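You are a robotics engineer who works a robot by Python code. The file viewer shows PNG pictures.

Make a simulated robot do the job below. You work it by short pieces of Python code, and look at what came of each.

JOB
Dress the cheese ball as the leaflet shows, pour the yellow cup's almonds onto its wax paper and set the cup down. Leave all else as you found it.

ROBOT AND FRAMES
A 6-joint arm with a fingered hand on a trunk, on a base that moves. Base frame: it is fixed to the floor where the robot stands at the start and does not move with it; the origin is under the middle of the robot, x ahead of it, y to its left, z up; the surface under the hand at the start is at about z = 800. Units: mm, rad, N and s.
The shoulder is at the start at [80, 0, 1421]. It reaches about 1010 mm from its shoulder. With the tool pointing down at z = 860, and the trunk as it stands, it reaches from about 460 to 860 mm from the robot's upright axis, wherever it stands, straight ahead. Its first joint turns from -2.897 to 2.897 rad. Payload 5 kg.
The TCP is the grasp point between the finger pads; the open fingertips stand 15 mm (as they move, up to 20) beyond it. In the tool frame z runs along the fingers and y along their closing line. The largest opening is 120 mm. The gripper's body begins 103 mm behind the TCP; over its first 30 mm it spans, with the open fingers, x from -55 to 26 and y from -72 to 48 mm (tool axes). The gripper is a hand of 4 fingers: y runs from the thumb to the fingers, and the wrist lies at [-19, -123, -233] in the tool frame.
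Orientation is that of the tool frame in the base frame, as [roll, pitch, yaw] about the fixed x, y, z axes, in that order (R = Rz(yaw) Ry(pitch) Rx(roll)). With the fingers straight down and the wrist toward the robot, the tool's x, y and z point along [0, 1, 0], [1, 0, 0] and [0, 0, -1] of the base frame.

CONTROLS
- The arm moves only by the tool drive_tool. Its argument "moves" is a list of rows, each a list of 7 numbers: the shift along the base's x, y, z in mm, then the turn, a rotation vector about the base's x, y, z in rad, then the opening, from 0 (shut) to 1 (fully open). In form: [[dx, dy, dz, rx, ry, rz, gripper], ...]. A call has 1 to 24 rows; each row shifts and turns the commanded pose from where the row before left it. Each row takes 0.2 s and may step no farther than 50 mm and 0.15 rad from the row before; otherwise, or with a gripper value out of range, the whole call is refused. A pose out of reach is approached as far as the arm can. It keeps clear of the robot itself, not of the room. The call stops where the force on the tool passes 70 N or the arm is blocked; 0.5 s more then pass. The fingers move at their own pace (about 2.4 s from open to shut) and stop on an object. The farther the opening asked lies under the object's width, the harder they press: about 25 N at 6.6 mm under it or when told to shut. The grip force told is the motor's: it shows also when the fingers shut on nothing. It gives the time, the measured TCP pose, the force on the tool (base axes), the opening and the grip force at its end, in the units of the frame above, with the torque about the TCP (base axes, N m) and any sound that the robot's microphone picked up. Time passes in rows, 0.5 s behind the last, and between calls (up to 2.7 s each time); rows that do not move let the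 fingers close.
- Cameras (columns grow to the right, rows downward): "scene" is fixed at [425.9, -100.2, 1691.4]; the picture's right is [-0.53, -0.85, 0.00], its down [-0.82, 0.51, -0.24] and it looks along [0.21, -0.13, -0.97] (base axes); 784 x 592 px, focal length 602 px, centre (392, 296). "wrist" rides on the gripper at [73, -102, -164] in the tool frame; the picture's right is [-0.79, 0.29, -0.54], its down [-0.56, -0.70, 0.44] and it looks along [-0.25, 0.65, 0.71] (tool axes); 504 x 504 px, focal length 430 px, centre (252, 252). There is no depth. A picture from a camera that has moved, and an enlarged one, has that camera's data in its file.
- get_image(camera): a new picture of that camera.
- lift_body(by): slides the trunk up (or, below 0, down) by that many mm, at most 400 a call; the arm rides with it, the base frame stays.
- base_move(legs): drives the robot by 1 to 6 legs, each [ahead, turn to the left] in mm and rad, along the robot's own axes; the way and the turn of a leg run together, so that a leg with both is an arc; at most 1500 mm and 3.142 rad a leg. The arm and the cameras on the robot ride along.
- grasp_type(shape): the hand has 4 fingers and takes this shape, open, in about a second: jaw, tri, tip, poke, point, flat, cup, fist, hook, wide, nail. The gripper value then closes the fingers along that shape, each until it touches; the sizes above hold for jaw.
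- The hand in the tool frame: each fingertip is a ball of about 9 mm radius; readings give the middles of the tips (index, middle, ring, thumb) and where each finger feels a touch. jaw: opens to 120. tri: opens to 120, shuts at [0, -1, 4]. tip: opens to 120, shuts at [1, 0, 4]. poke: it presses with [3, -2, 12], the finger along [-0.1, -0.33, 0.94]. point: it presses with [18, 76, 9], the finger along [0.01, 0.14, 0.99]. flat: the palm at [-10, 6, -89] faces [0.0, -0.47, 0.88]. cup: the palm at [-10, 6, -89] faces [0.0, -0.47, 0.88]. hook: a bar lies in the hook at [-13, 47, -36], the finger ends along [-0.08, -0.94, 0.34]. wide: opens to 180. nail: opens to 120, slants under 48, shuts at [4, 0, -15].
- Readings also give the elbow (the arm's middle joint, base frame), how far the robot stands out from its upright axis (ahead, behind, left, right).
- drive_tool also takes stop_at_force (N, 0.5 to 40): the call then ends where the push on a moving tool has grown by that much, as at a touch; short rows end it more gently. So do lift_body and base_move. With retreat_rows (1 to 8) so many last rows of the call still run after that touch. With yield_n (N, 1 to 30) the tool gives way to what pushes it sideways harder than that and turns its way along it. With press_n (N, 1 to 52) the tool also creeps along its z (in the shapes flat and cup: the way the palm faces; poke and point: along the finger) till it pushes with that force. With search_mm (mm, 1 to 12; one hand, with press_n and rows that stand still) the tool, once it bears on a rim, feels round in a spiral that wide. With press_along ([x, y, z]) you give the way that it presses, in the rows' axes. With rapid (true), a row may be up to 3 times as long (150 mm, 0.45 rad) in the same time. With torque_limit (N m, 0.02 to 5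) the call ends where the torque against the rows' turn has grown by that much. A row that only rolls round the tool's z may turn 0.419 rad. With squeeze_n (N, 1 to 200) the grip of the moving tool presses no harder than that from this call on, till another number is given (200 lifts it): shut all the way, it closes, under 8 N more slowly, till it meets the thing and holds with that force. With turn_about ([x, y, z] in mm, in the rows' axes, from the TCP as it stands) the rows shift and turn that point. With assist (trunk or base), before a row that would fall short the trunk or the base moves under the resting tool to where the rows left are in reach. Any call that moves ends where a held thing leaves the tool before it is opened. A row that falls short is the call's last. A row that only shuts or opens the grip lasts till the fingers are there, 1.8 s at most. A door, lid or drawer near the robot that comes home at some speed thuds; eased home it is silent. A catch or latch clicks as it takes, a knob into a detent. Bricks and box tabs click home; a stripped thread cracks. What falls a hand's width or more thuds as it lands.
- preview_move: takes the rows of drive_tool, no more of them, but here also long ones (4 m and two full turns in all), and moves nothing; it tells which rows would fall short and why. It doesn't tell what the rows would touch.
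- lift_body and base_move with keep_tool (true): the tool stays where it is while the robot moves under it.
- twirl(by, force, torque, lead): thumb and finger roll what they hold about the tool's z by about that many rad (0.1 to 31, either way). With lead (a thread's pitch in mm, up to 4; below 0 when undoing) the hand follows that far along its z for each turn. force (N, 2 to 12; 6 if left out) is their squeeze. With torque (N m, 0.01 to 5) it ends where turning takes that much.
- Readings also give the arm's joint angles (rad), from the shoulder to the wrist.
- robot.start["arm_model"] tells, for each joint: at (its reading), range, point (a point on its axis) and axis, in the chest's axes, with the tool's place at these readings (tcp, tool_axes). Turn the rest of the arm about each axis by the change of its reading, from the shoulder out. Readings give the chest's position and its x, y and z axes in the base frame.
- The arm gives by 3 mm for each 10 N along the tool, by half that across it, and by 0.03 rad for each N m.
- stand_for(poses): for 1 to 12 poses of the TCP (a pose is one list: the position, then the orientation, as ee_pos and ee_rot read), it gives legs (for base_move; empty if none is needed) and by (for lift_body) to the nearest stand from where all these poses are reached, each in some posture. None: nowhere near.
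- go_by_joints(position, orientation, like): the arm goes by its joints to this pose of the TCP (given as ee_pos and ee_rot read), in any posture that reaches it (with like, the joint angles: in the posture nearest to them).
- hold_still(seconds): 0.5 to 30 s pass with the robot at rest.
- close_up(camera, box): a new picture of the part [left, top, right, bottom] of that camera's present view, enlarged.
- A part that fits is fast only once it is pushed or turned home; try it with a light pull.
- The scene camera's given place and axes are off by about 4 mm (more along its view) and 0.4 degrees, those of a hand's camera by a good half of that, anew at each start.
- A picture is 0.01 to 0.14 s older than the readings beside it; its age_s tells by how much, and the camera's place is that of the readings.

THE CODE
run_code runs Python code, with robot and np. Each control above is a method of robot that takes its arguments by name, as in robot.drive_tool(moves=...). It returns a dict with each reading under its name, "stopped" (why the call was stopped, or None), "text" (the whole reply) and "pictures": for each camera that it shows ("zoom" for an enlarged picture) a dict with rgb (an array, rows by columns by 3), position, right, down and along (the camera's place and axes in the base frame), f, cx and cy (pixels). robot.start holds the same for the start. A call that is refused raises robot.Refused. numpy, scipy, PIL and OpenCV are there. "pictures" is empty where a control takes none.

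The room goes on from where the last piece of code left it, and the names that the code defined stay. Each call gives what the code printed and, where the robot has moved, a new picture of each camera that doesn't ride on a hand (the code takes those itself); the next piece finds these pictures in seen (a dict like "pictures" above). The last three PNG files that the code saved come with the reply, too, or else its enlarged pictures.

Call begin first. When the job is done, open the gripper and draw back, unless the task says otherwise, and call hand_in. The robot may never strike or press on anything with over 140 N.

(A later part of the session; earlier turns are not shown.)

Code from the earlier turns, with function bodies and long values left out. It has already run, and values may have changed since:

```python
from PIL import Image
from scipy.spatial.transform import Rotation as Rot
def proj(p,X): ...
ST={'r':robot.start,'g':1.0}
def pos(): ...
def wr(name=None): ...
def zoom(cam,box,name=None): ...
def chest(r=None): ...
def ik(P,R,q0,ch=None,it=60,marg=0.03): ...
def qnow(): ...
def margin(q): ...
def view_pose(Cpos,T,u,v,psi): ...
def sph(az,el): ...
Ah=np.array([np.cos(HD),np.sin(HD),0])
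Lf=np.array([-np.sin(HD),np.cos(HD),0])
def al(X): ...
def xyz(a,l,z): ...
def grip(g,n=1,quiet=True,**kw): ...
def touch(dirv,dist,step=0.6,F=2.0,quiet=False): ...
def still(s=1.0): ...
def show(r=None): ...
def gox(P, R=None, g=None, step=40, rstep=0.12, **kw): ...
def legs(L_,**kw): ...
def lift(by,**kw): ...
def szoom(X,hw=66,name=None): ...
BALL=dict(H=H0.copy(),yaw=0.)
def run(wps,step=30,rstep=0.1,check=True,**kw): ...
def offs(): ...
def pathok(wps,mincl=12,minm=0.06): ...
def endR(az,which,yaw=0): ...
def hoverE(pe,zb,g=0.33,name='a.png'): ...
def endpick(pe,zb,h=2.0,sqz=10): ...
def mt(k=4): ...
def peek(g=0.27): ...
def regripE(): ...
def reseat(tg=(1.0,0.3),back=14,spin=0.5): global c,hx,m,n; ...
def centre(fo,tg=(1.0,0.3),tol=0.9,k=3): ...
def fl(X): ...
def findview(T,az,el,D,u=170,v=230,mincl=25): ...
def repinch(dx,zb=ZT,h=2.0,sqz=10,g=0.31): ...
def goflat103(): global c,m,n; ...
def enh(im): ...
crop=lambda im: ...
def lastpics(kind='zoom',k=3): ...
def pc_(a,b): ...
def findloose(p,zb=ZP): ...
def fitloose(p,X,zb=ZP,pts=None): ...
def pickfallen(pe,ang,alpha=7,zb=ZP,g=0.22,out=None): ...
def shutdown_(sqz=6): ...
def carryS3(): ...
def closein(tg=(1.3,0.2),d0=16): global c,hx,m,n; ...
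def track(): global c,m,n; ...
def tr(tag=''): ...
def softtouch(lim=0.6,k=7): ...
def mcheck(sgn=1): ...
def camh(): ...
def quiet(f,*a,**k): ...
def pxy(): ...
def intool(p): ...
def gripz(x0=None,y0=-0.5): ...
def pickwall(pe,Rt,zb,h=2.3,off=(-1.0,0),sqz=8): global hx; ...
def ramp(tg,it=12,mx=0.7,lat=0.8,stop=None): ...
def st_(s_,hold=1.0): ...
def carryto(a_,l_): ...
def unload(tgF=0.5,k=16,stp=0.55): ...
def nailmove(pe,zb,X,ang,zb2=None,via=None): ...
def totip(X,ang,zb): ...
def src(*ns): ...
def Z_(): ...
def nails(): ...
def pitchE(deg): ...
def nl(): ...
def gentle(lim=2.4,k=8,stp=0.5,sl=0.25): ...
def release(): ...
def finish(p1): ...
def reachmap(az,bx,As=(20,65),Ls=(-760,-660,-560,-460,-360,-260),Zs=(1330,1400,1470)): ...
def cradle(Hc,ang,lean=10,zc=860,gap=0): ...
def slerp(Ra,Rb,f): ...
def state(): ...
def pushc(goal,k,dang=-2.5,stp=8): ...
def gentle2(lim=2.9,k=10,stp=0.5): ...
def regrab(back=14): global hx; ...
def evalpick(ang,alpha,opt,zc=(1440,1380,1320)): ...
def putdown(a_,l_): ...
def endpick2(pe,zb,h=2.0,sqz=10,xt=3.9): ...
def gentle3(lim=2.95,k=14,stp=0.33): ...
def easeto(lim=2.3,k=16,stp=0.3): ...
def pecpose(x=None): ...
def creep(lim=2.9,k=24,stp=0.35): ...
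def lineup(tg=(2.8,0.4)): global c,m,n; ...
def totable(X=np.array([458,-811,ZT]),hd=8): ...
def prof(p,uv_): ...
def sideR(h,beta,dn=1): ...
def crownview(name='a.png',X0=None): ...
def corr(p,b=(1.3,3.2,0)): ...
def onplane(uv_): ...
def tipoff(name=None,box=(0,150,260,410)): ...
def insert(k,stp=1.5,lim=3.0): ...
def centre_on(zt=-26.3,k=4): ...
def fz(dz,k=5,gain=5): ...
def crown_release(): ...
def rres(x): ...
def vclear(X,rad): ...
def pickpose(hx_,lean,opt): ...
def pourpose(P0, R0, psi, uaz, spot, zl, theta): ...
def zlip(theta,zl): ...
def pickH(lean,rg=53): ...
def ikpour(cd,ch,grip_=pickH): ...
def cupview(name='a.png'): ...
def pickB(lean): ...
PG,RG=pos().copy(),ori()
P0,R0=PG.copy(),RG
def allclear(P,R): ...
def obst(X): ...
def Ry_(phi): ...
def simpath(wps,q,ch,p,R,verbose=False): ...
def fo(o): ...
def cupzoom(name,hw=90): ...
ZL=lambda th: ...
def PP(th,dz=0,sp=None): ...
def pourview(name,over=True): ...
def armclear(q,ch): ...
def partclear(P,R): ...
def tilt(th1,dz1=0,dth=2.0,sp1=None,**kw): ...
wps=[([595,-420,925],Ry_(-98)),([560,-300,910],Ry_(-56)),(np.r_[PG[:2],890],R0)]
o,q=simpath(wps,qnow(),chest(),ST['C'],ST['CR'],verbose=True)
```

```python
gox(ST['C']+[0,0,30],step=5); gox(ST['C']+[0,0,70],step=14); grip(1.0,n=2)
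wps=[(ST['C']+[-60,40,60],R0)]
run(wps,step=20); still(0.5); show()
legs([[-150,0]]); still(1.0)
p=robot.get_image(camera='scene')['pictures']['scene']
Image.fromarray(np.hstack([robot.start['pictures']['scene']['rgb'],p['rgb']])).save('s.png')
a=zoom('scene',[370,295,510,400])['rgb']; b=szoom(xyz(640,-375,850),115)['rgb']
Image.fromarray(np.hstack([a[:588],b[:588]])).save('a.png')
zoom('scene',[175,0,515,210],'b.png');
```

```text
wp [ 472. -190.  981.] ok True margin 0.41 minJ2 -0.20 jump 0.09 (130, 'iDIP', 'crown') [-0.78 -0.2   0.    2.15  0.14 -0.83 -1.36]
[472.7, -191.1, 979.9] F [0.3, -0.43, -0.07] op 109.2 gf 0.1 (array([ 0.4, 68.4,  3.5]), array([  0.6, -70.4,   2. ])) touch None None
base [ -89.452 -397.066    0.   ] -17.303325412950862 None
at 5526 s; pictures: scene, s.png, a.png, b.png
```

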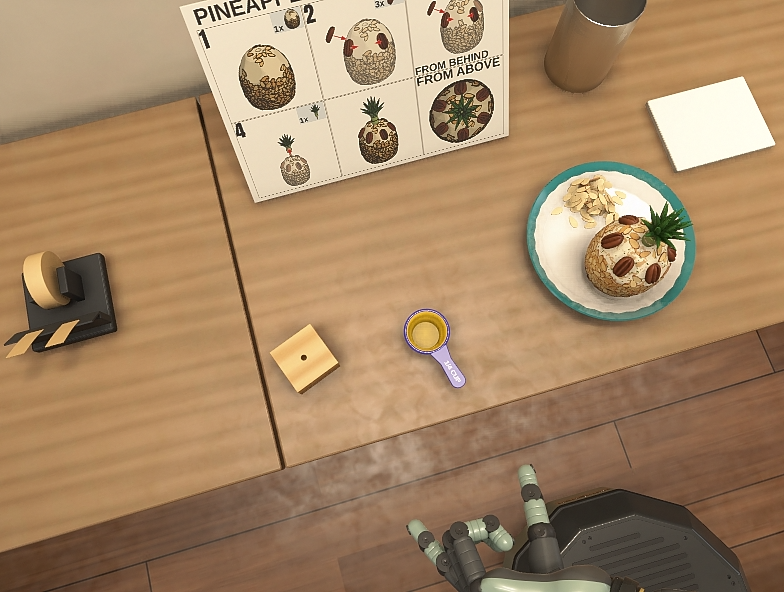

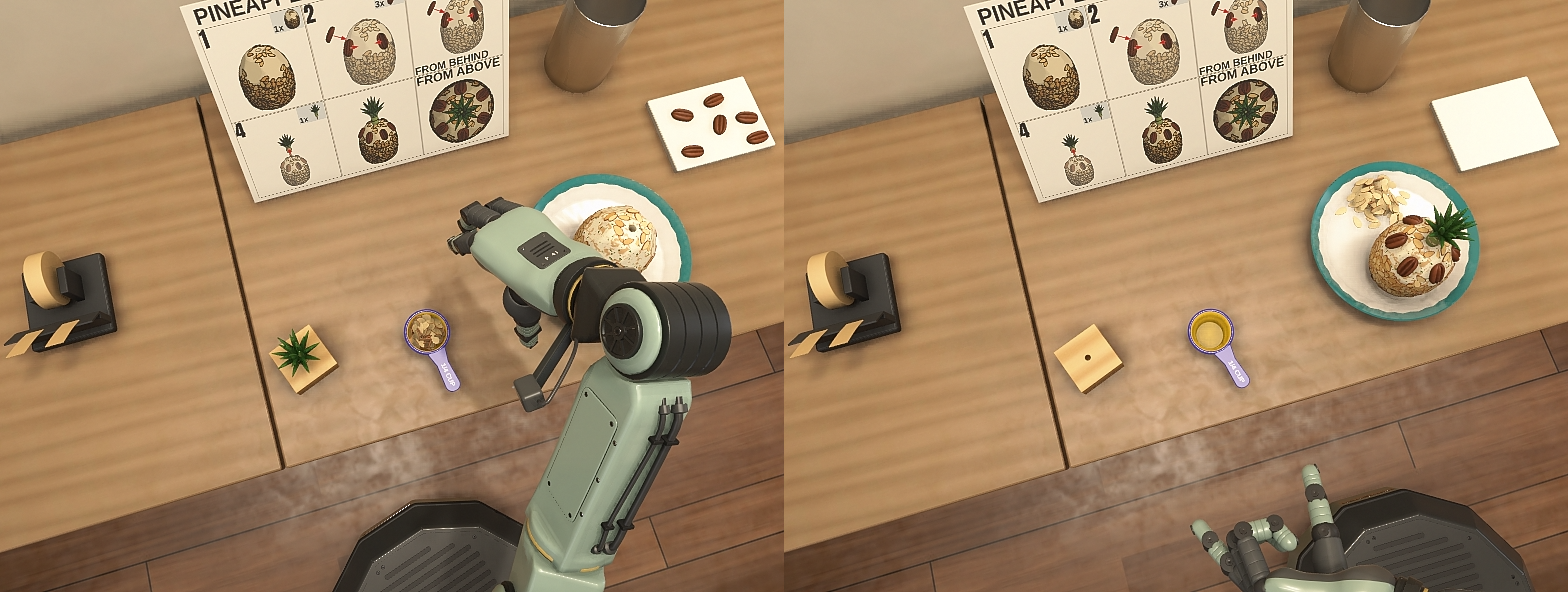

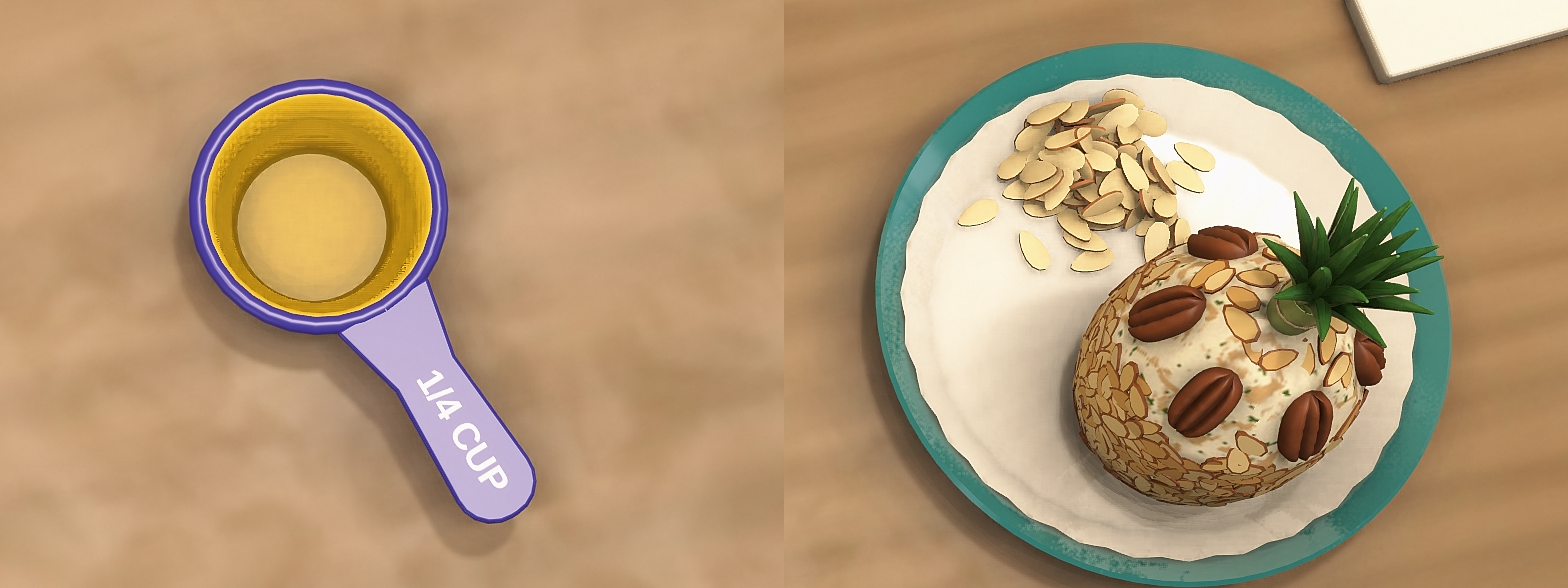

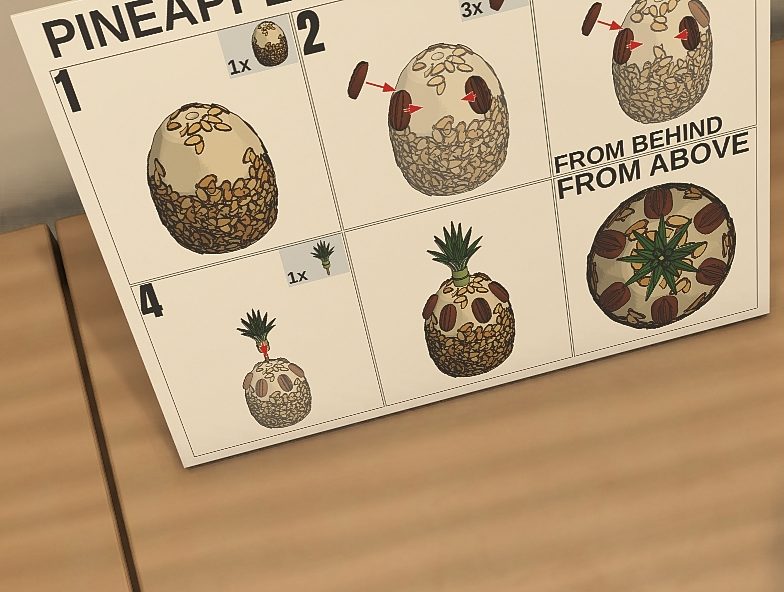

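```python
print(ST['r']['text'])
z=szoom(BALL['H']+[10,-30,-20],40,'a.png')
```

```text
clock: 5522.1
ee_pos: [330.2, -146.9, 980.4]
ee_rot: [-3.134, 1.011, 3.021]
ft_force: [0.4, 0.5, -0.1]
mean force: [-0.15, -0.2, -0.16]
moment: [-0.02, 0.0, -0.04]
opening: 109.2
grip_force: 0.0
shape: tip
fingertips: [[0.4, 68.4, 3.5], [-11.7, -4.1, -56.2], [-33.7, -7.8, -66.0], [0.6, -70.4, 2.0]]
joint angles: [-0.787, -0.206, 0.0, 2.157, 0.133, -0.827, -1.349]
elbow: [-161.7, -398.9, 1030.7]
trunk travel left (down, up): [-716.0, 124.0]
robot x, y, heading: [-197.3, -356.0, -0.302]
stands out: [472.0, 296.0, 433.0, 338.0]
chest position: [-199.4, -352.9, 1436.6]
chest axes: [[0.9559, -0.2937, 0.0001], [0.2937, 0.9559, 0.0], [-0.0001, 0.0001, 1.0]]
at 5528 s; pictures: a.png
```

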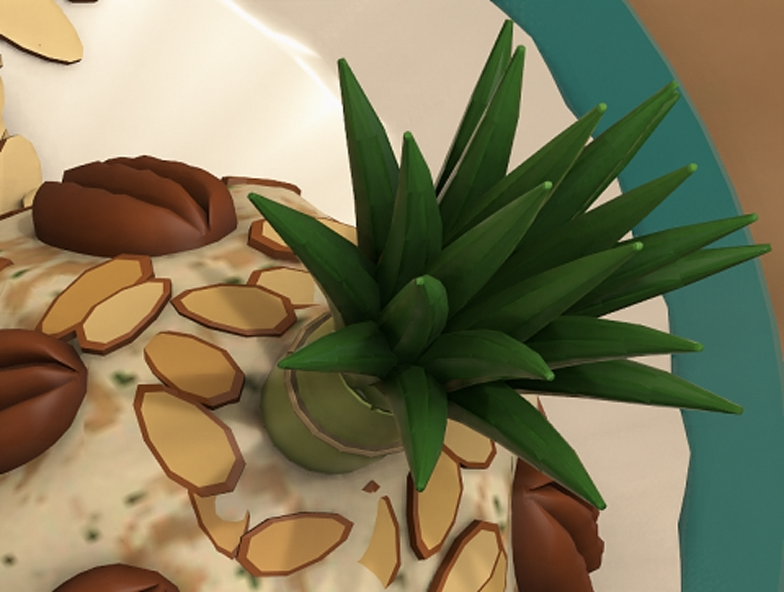

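```python
T=BALL['H']+[0,0,-40]
for az,el,D in ((225,25,420),(235,25,420),(245,25,420),(235,40,420),(225,40,450),(250,40,420)):
    b=findview(T,az,el,D,u=130,v=200,mincl=90)
    if b is None: print(az,el,D,None); continue
    P,R=b[1],b[2]
    mid=(ST['C']+P)/2-Ah*60+[0,0,60]; Rm=Rot.from_rotvec((R*ST['CR'].inv()).as_rotvec()/2)*ST['CR']
    print(az,el,D,P.round(),b[3:],round((R*ST['CR'].inv()).magnitude(),2),pathok([(P,R)],80),pathok([(mid,Rm),(P,R)],80))
```

```text
225 25 420 [ 342. -734.  934.] (30, 0.31, 129) 1.71 False False
235 25 420 [ 418. -751.  986.] (-15, 0.31, 148) 0.89 False False
245 25 420 [ 450. -725. 1041.] (-60, 0.11, 126) 0.44 False False
235 40 420 [ 408. -738. 1006.] (15, 0.23, 140) 1.37 False False
225 40 450 [ 357. -741. 1026.] (15, 0.14, 164) 1.45 False False
250 40 420 [ 490. -700. 1070.] (-45, 0.1, 106) 0.54 False False
at 5528 s; pictures: none, as the robot has not moved
```

```python
lift(110); still(0.5)
for az,el,D in ((240,55,430),(255,55,430),(235,45,450),(250,45,450),(270,65,430),(225,45,480)):
  for psi_ in range(-90,31,15):
    P,R=view_pose(T+sph(az,el)*D,T,130,200,np.radians(psi_)); q,ok=ik(P,R,qnow(),it=100)
    if not ok or margin(q)<0.15: continue
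    up=np.r_[ST['C'][:2]+Ah[:2]*40,1190]; Rm=Rot.from_rotvec((R*ST['CR'].inv()).as_rotvec()*0.3)*ST['CR']
    P2=np.r_[P[:2],max(P[2],1170)]
    wps=[(up,Rm),(P2,R),(P,R)]
    o,qq=simpath(wps,qnow(),chest(),ST['C'],ST['CR'])
    if o['ok']: print(az,el,D,psi_,P.round(),fo(o))
```

```text
chest z 1547.5 None
240 55 430 -45 [ 482. -661. 1112.] {'mg': np.float64(0.05), 'q5': np.float64(0.91), 'jump': np.float64(0.08), 'cl': (189, 'palm', 'top'), 'vc': array([243.29,  93.12, 259.66]), 'ok': True, 'q3': np.float64(1.15)}
240 55 430 -30 [ 479. -679. 1100.] {'mg': np.float64(0.06), 'q5': np.float64(0.91), 'jump': np.float64(0.08), 'cl': (190, 'palm', 'top'), 'vc': array([230.78,  98.2 , 255.2 ]), 'ok': True, 'q3': np.float64(1.01)}
240 55 430 -15 [ 471. -695. 1088.] {'mg': np.float64(0.05), 'q5': np.float64(0.91), 'jump': np.float64(0.09), 'cl': (192, 'palm', 'top'), 'vc': array([219.77, 103.49, 253.15]), 'ok': True, 'q3': np.float64(0.87)}
240 55 430 0 [ 459. -708. 1076.] {'mg': np.float64(0.05), 'q5': np.float64(0.91), 'jump': np.float64(0.1), 'cl': (195, 'palm', 'top'), 'vc': array([210.75, 110.38, 241.28]), 'ok': True, 'q3': np.float64(0.73)}
240 55 430 15 [ 442. -717. 1065.] {'mg': np.float64(0.03), 'q5': np.float64(0.91), 'jump': np.float64(0.11), 'cl': (199, 'palm', 'top'), 'vc': array([203.7 , 118.07, 231.31]), 'ok': True, 'q3': np.float64(0.61)}
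235 45 450 -45 [ 442. -703. 1104.] {'mg': np.float64(0.07), 'q5': np.float64(0.9), 'jump': np.float64(0.07), 'cl': (214, 'palm', 'top'), 'vc': array([239.84, 121.28, 271.74]), 'ok': True, 'q3': np.float64(1.15)}
235 45 450 -30 [ 439. -719. 1089.] {'mg': np.float64(0.08), 'q5': np.float64(0.9), 'jump': np.float64(0.07), 'cl': (216, 'palm', 'top'), 'vc': array([227.9 , 122.76, 255.41]), 'ok': True, 'q3': np.float64(1.01)}
235 45 450 -15 [ 431. -732. 1074.] {'mg': np.float64(0.08), 'q5': np.float64(0.9), 'jump': np.float64(0.08), 'cl': (219, 'palm', 'top'), 'vc': array([217.13, 123.13, 239.14]), 'ok': True, 'q3': np.float64(0.85)}
235 45 450 0 [ 418. -742. 1059.] {'mg': np.float64(0.07), 'q5': np.float64(0.9), 'jump': np.float64(0.09), 'cl': (224, 'palm', 'top'), 'vc': array([208.11, 124.98, 224.52]), 'ok': True, 'q3': np.float64(0.69)}
235 45 450 15 [ 402. -747. 1045.] {'mg': np.float64(0.05), 'q5': np.float64(0.91), 'jump': np.float64(0.1), 'cl': (230, 'palm', 'top'), 'vc': array([201.35, 128.75, 212.53]), 'ok': True, 'q3': np.float64(0.53)}
235 45 450 30 [ 384. -748. 1034.] {'mg': np.float64(0.03), 'q5': np.float64(0.9), 'jump': np.float64(0.12), 'cl': (236, 'palm', 'top'), 'vc': array([197.11, 134.61, 200.13]), 'ok': True, 'q3': np.float64(0.39)}
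250 45 450 -45 [ 488. -705. 1104.] {'mg': np.float64(0.03), 'q5': np.float64(0.9), 'jump': np.float64(0.12), 'cl': (214, 'palm', 'top'), 'vc': array([238.27, 121.28, 250.45]), 'ok': True, 'q3': np.float64(0.54)}
225 45 480 -30 [ 391. -725. 1111.] {'mg': np.float64(0.08), 'q5': np.float64(0.9), 'jump': np.float64(0.07), 'cl': (245, 'palm', 'top'), 'vc': array([256.03, 129.36, 276.62]), 'ok': True, 'q3': np.float64(1.35)}
225 45 480 -15 [ 381. -737. 1095.] {'mg': np.float64(0.07), 'q5': np.float64(0.9), 'jump': np.float64(0.07), 'cl': (248, 'palm', 'top'), 'vc': array([246.78, 131.88, 260.36]), 'ok': True, 'q3': np.float64(1.25)}
225 45 480 0 [ 367. -744. 1080.] {'mg': np.float64(0.06), 'q5': np.float64(0.9), 'jump': np.float64(0.07), 'cl': (253, 'palm', 'top'), 'vc': array([239.11, 136.25, 245.73]), 'ok': True, 'q3': np.float64(1.16)}
225 45 480 15 [ 350. -747. 1067.] {'mg': np.float64(0.04), 'q5': np.float64(0.9), 'jump': np.float64(0.07), 'cl': (258, 'palm', 'top'), 'vc': array([233.41, 142.69, 233.75]), 'ok': True, 'q3': np.float64(1.1)}
at 5533 s; pictures: scene
```

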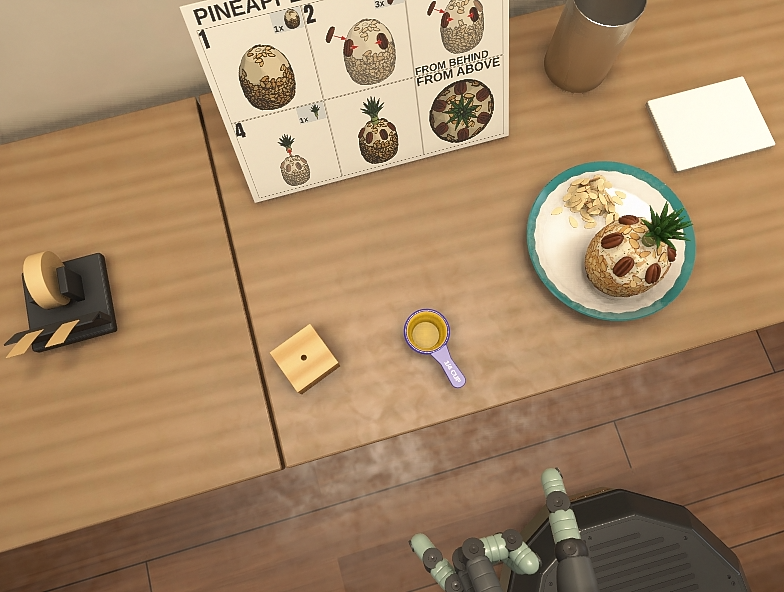

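```python
P,R=view_pose(T+sph(238,45)*450,T,130,200,np.radians(-15))
START=(ST['C'].copy(),ST['CR'])
best=None
for zv in (1120,1150,1180):
  for f in (0.2,0.4):
    up=np.r_[ST['C'][:2]+Ah[:2]*40,zv]; Rm=Rot.from_rotvec((R*ST['CR'].inv()).as_rotvec()*f)*ST['CR']
    wps=[(up,Rm),(np.r_[P[:2]-Ah[:2]*20,zv],R),(P,R)]
    o,qq=simpath(wps,qnow(),chest(),ST['C'],ST['CR']); print(zv,f,fo(o))
    if o['ok'] and o['vc'][1]>85 and (best is None or o['mg']>best[0]): best=(o['mg'],wps)
WV=best[1]; print(best[0])
run(WV,step=25,rstep=0.08,check=False); still(0.7)
w=wr('w.png'); c=proj(w,T); zoom('wrist',[max(0,c[0]-125),max(0,c[1]-140),max(0,c[0]-125)+260,max(0,c[1]-140)+260],'a.png');
```

```text
1120 0.2 {'mg': np.float64(0.12), 'q5': np.float64(0.9), 'jump': np.float64(0.09), 'cl': (191, 'palm', 'top'), 'vc': array([216.41,  68.95, 239.14]), 'ok': True, 'q3': np.float64(0.71)}
1120 0.4 {'mg': np.float64(0.12), 'q5': np.float64(0.91), 'jump': np.float64(0.09), 'cl': (191, 'palm', 'top'), 'vc': array([216.41,  69.06, 239.14]), 'ok': True, 'q3': np.float64(0.71)}
1150 0.2 {'mg': np.float64(0.08), 'q5': np.float64(0.9), 'jump': np.float64(0.09), 'cl': (219, 'palm', 'top'), 'vc': array([216.41,  97.92, 239.14]), 'ok': True, 'q3': np.float64(0.71)}
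1150 0.4 {'mg': np.float64(0.07), 'q5': np.float64(0.92), 'jump': np.float64(0.09), 'cl': (219, 'palm', 'top'), 'vc': array([216.41,  97.88, 239.14]), 'ok': True, 'q3': np.float64(0.71)}
1180 0.2 {'mg': np.float64(0.03), 'q5': np.float64(0.9), 'jump': np.float64(0.08), 'cl': (219, 'palm', 'top'), 'vc': array([216.41, 127.37, 239.14]), 'ok': True, 'q3': np.float64(0.71)}
1180 0.4 {'mg': np.float64(0.03), 'q5': np.float64(0.92), 'jump': np.float64(0.09), 'cl': (219, 'palm', 'top'), 'vc': array([216.41, 127.24, 239.14]), 'ok': False, 'q3': np.float64(0.71)}
0.07737567280997704
at 5546 s; pictures: scene, w.png, a.png
```

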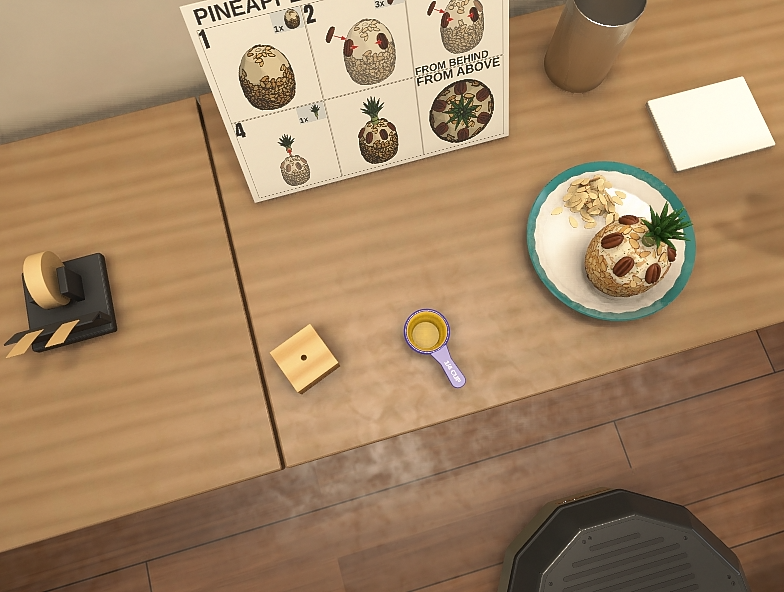

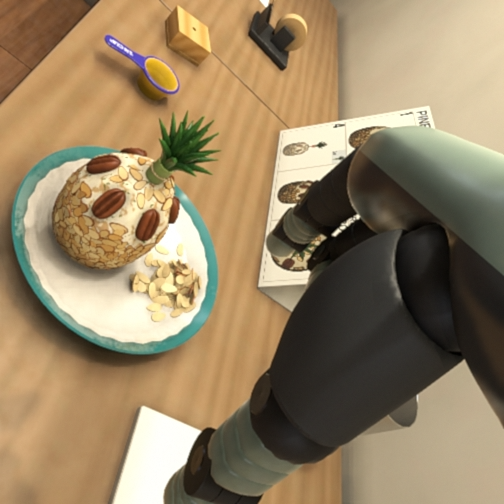

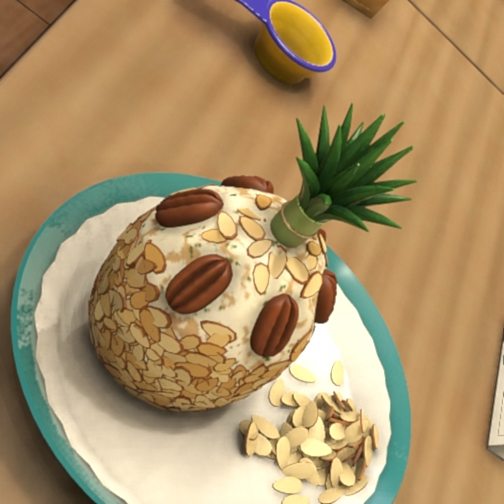

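```python
wps=[(ST['C']-Ah*190-Lf*10+[0,0,15],ST['CR'])]
o,qq=simpath(wps,qnow(),chest(),ST['C'],ST['CR']); print(fo(o))
assert o['ok'] and o['vc'][1]>85
run(wps,step=25,check=False); still(3.0); show(); print(al(pos()))
szoom(xyz(640,-375,850),130,'a.png');
```

```text
{'mg': np.float64(0.03), 'q5': np.float64(1.75), 'jump': np.float64(0.12), 'cl': (221, 'palm', 'top'), 'vc': array([218.9 , 133.61, 240.77]), 'ok': False, 'q3': np.float64(0.84)}
Traceback (most recent call last):
  File "code483", line 3, in <module>
    assert o['ok'] and o['vc'][1]>85
           ^^^^^^^^^^^^^^^^^^^^^^^^^
AssertionError
at 5546 s; pictures: none, as the robot has not moved
```

```python
best=None
for dz in (0,-30,-60):
  for f in (0,0.4,0.8):
    Rm=Rot.from_rotvec((START[1]*ST['CR'].inv()).as_rotvec()*f)*ST['CR']
    wps=[(ST['C']-Ah*190-Lf*10+[0,0,dz],Rm)]
    o,qq=simpath(wps,qnow(),chest(),ST['C'],ST['CR']); print(dz,f,fo(o),qq.round(2))
    if o['ok'] and o['vc'][1]>85 and qq[1]>-0.2 and (best is None or o['mg']>best[0]): best=(o['mg'],wps)
run(best[1],step=25,rstep=0.08,check=False); still(3.0); show(); print(al(pos()))
szoom(xyz(640,-375,850),130,'a.png');
```

```text
0 0 {'mg': np.float64(0.03), 'q5': np.float64(1.75), 'jump': np.float64(0.11), 'cl': (220, 'palm', 'top'), 'vc': array([217.81, 133.04, 239.62]), 'ok': False, 'q3': np.float64(0.83)} [ 0.67  0.42  0.    1.57  0.85 -1.98 -1.76]
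0 0.4 {'mg': np.float64(0.03), 'q5': np.float64(1.75), 'jump': np.float64(0.14), 'cl': (219, 'palm', 'top'), 'vc': array([217.8 , 132.9 , 239.64]), 'ok': False, 'q3': np.float64(0.86)} [ 0.74  0.3   0.    1.69  0.97 -1.98 -2.05]
0 0.8 {'mg': np.float64(0.11), 'q5': np.float64(1.75), 'jump': np.float64(0.17), 'cl': (219, 'palm', 'top'), 'vc': array([217.81, 132.73, 239.69]), 'ok': True, 'q3': np.float64(0.89)} [ 0.83  0.21  0.    1.71  1.11 -1.9  -2.4 ]
-30 0 {'mg': np.float64(0.03), 'q5': np.float64(1.75), 'jump': np.float64(0.11), 'cl': (217, 'palm', 'top'), 'vc': array([213.62, 130.88, 209.85]), 'ok': False, 'q3': np.float64(0.83)} [ 0.67  0.4   0.    1.51  0.82 -1.98 -1.83]
-30 0.4 {'mg': np.float64(0.06), 'q5': np.float64(1.75), 'jump': np.float64(0.14), 'cl': (217, 'palm', 'top'), 'vc': array([213.46, 130.72, 211.75]), 'ok': True, 'q3': np.float64(0.86)} [ 0.74  0.28  0.    1.63  0.94 -1.95 -2.12]
-30 0.8 {'mg': np.float64(0.15), 'q5': np.float64(1.74), 'jump': np.float64(0.17), 'cl': (217, 'palm', 'top'), 'vc': array([213.56, 130.55, 217.6 ]), 'ok': True, 'q3': np.float64(0.89)} [ 0.83  0.2   0.    1.64  1.08 -1.86 -2.48]
-60 0 {'mg': np.float64(0.03), 'q5': np.float64(1.74), 'jump': np.float64(0.09), 'cl': (212, 'palm', 'top'), 'vc': array([202.14, 128.13, 179.89]), 'ok': False, 'q3': np.float64(0.81)} [ 0.67  0.39  0.    1.44  0.79 -1.98 -1.89]
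-60 0.4 {'mg': np.float64(0.11), 'q5': np.float64(1.74), 'jump': np.float64(0.12), 'cl': (212, 'palm', 'top'), 'vc': array([201.31, 128.04, 181.75]), 'ok': True, 'q3': np.float64(0.84)} [ 0.74  0.27  0.    1.56  0.91 -1.9  -2.19]
-60 0.8 {'mg': np.float64(0.19), 'q5': np.float64(1.74), 'jump': np.float64(0.15), 'cl': (212, 'palm', 'top'), 'vc': array([201.34, 127.95, 187.6 ]), 'ok': True, 'q3': np.float64(0.87)} [ 0.83  0.19  0.    1.57  1.06 -1.82 -2.55]
[255.1, -690.3, 1014.1] F [-0.12, 0.03, 0.06] op 109.2 gf 0.0 (array([ 0.4, 68.4,  3.5]), array([  0.6, -70.4,   2. ])) touch None None
[ 438.591 -590.956 1014.1  ]
at 5554 s; pictures: scene, a.png
```

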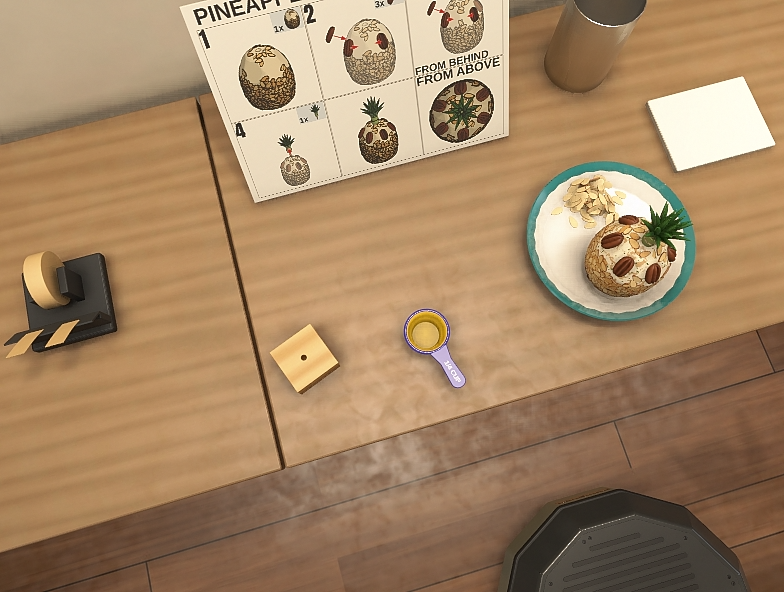

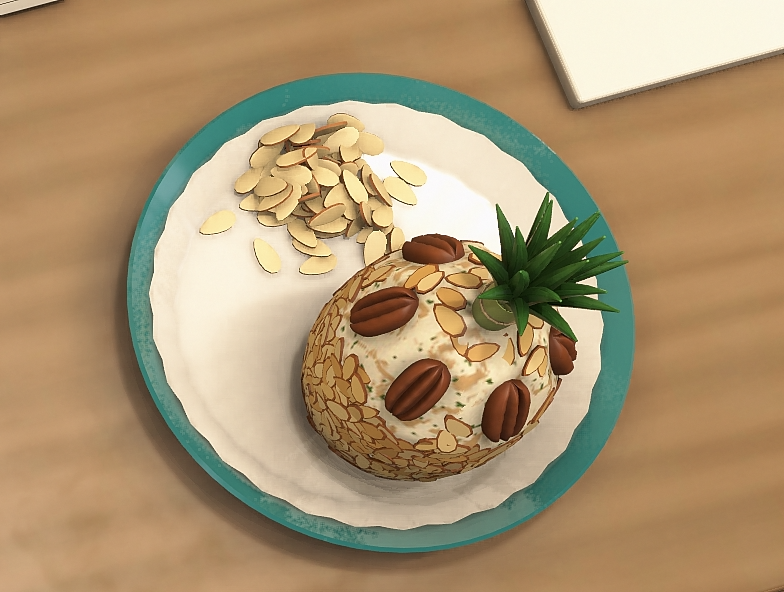

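Request:
hand_in()

```text
Handed in.
```

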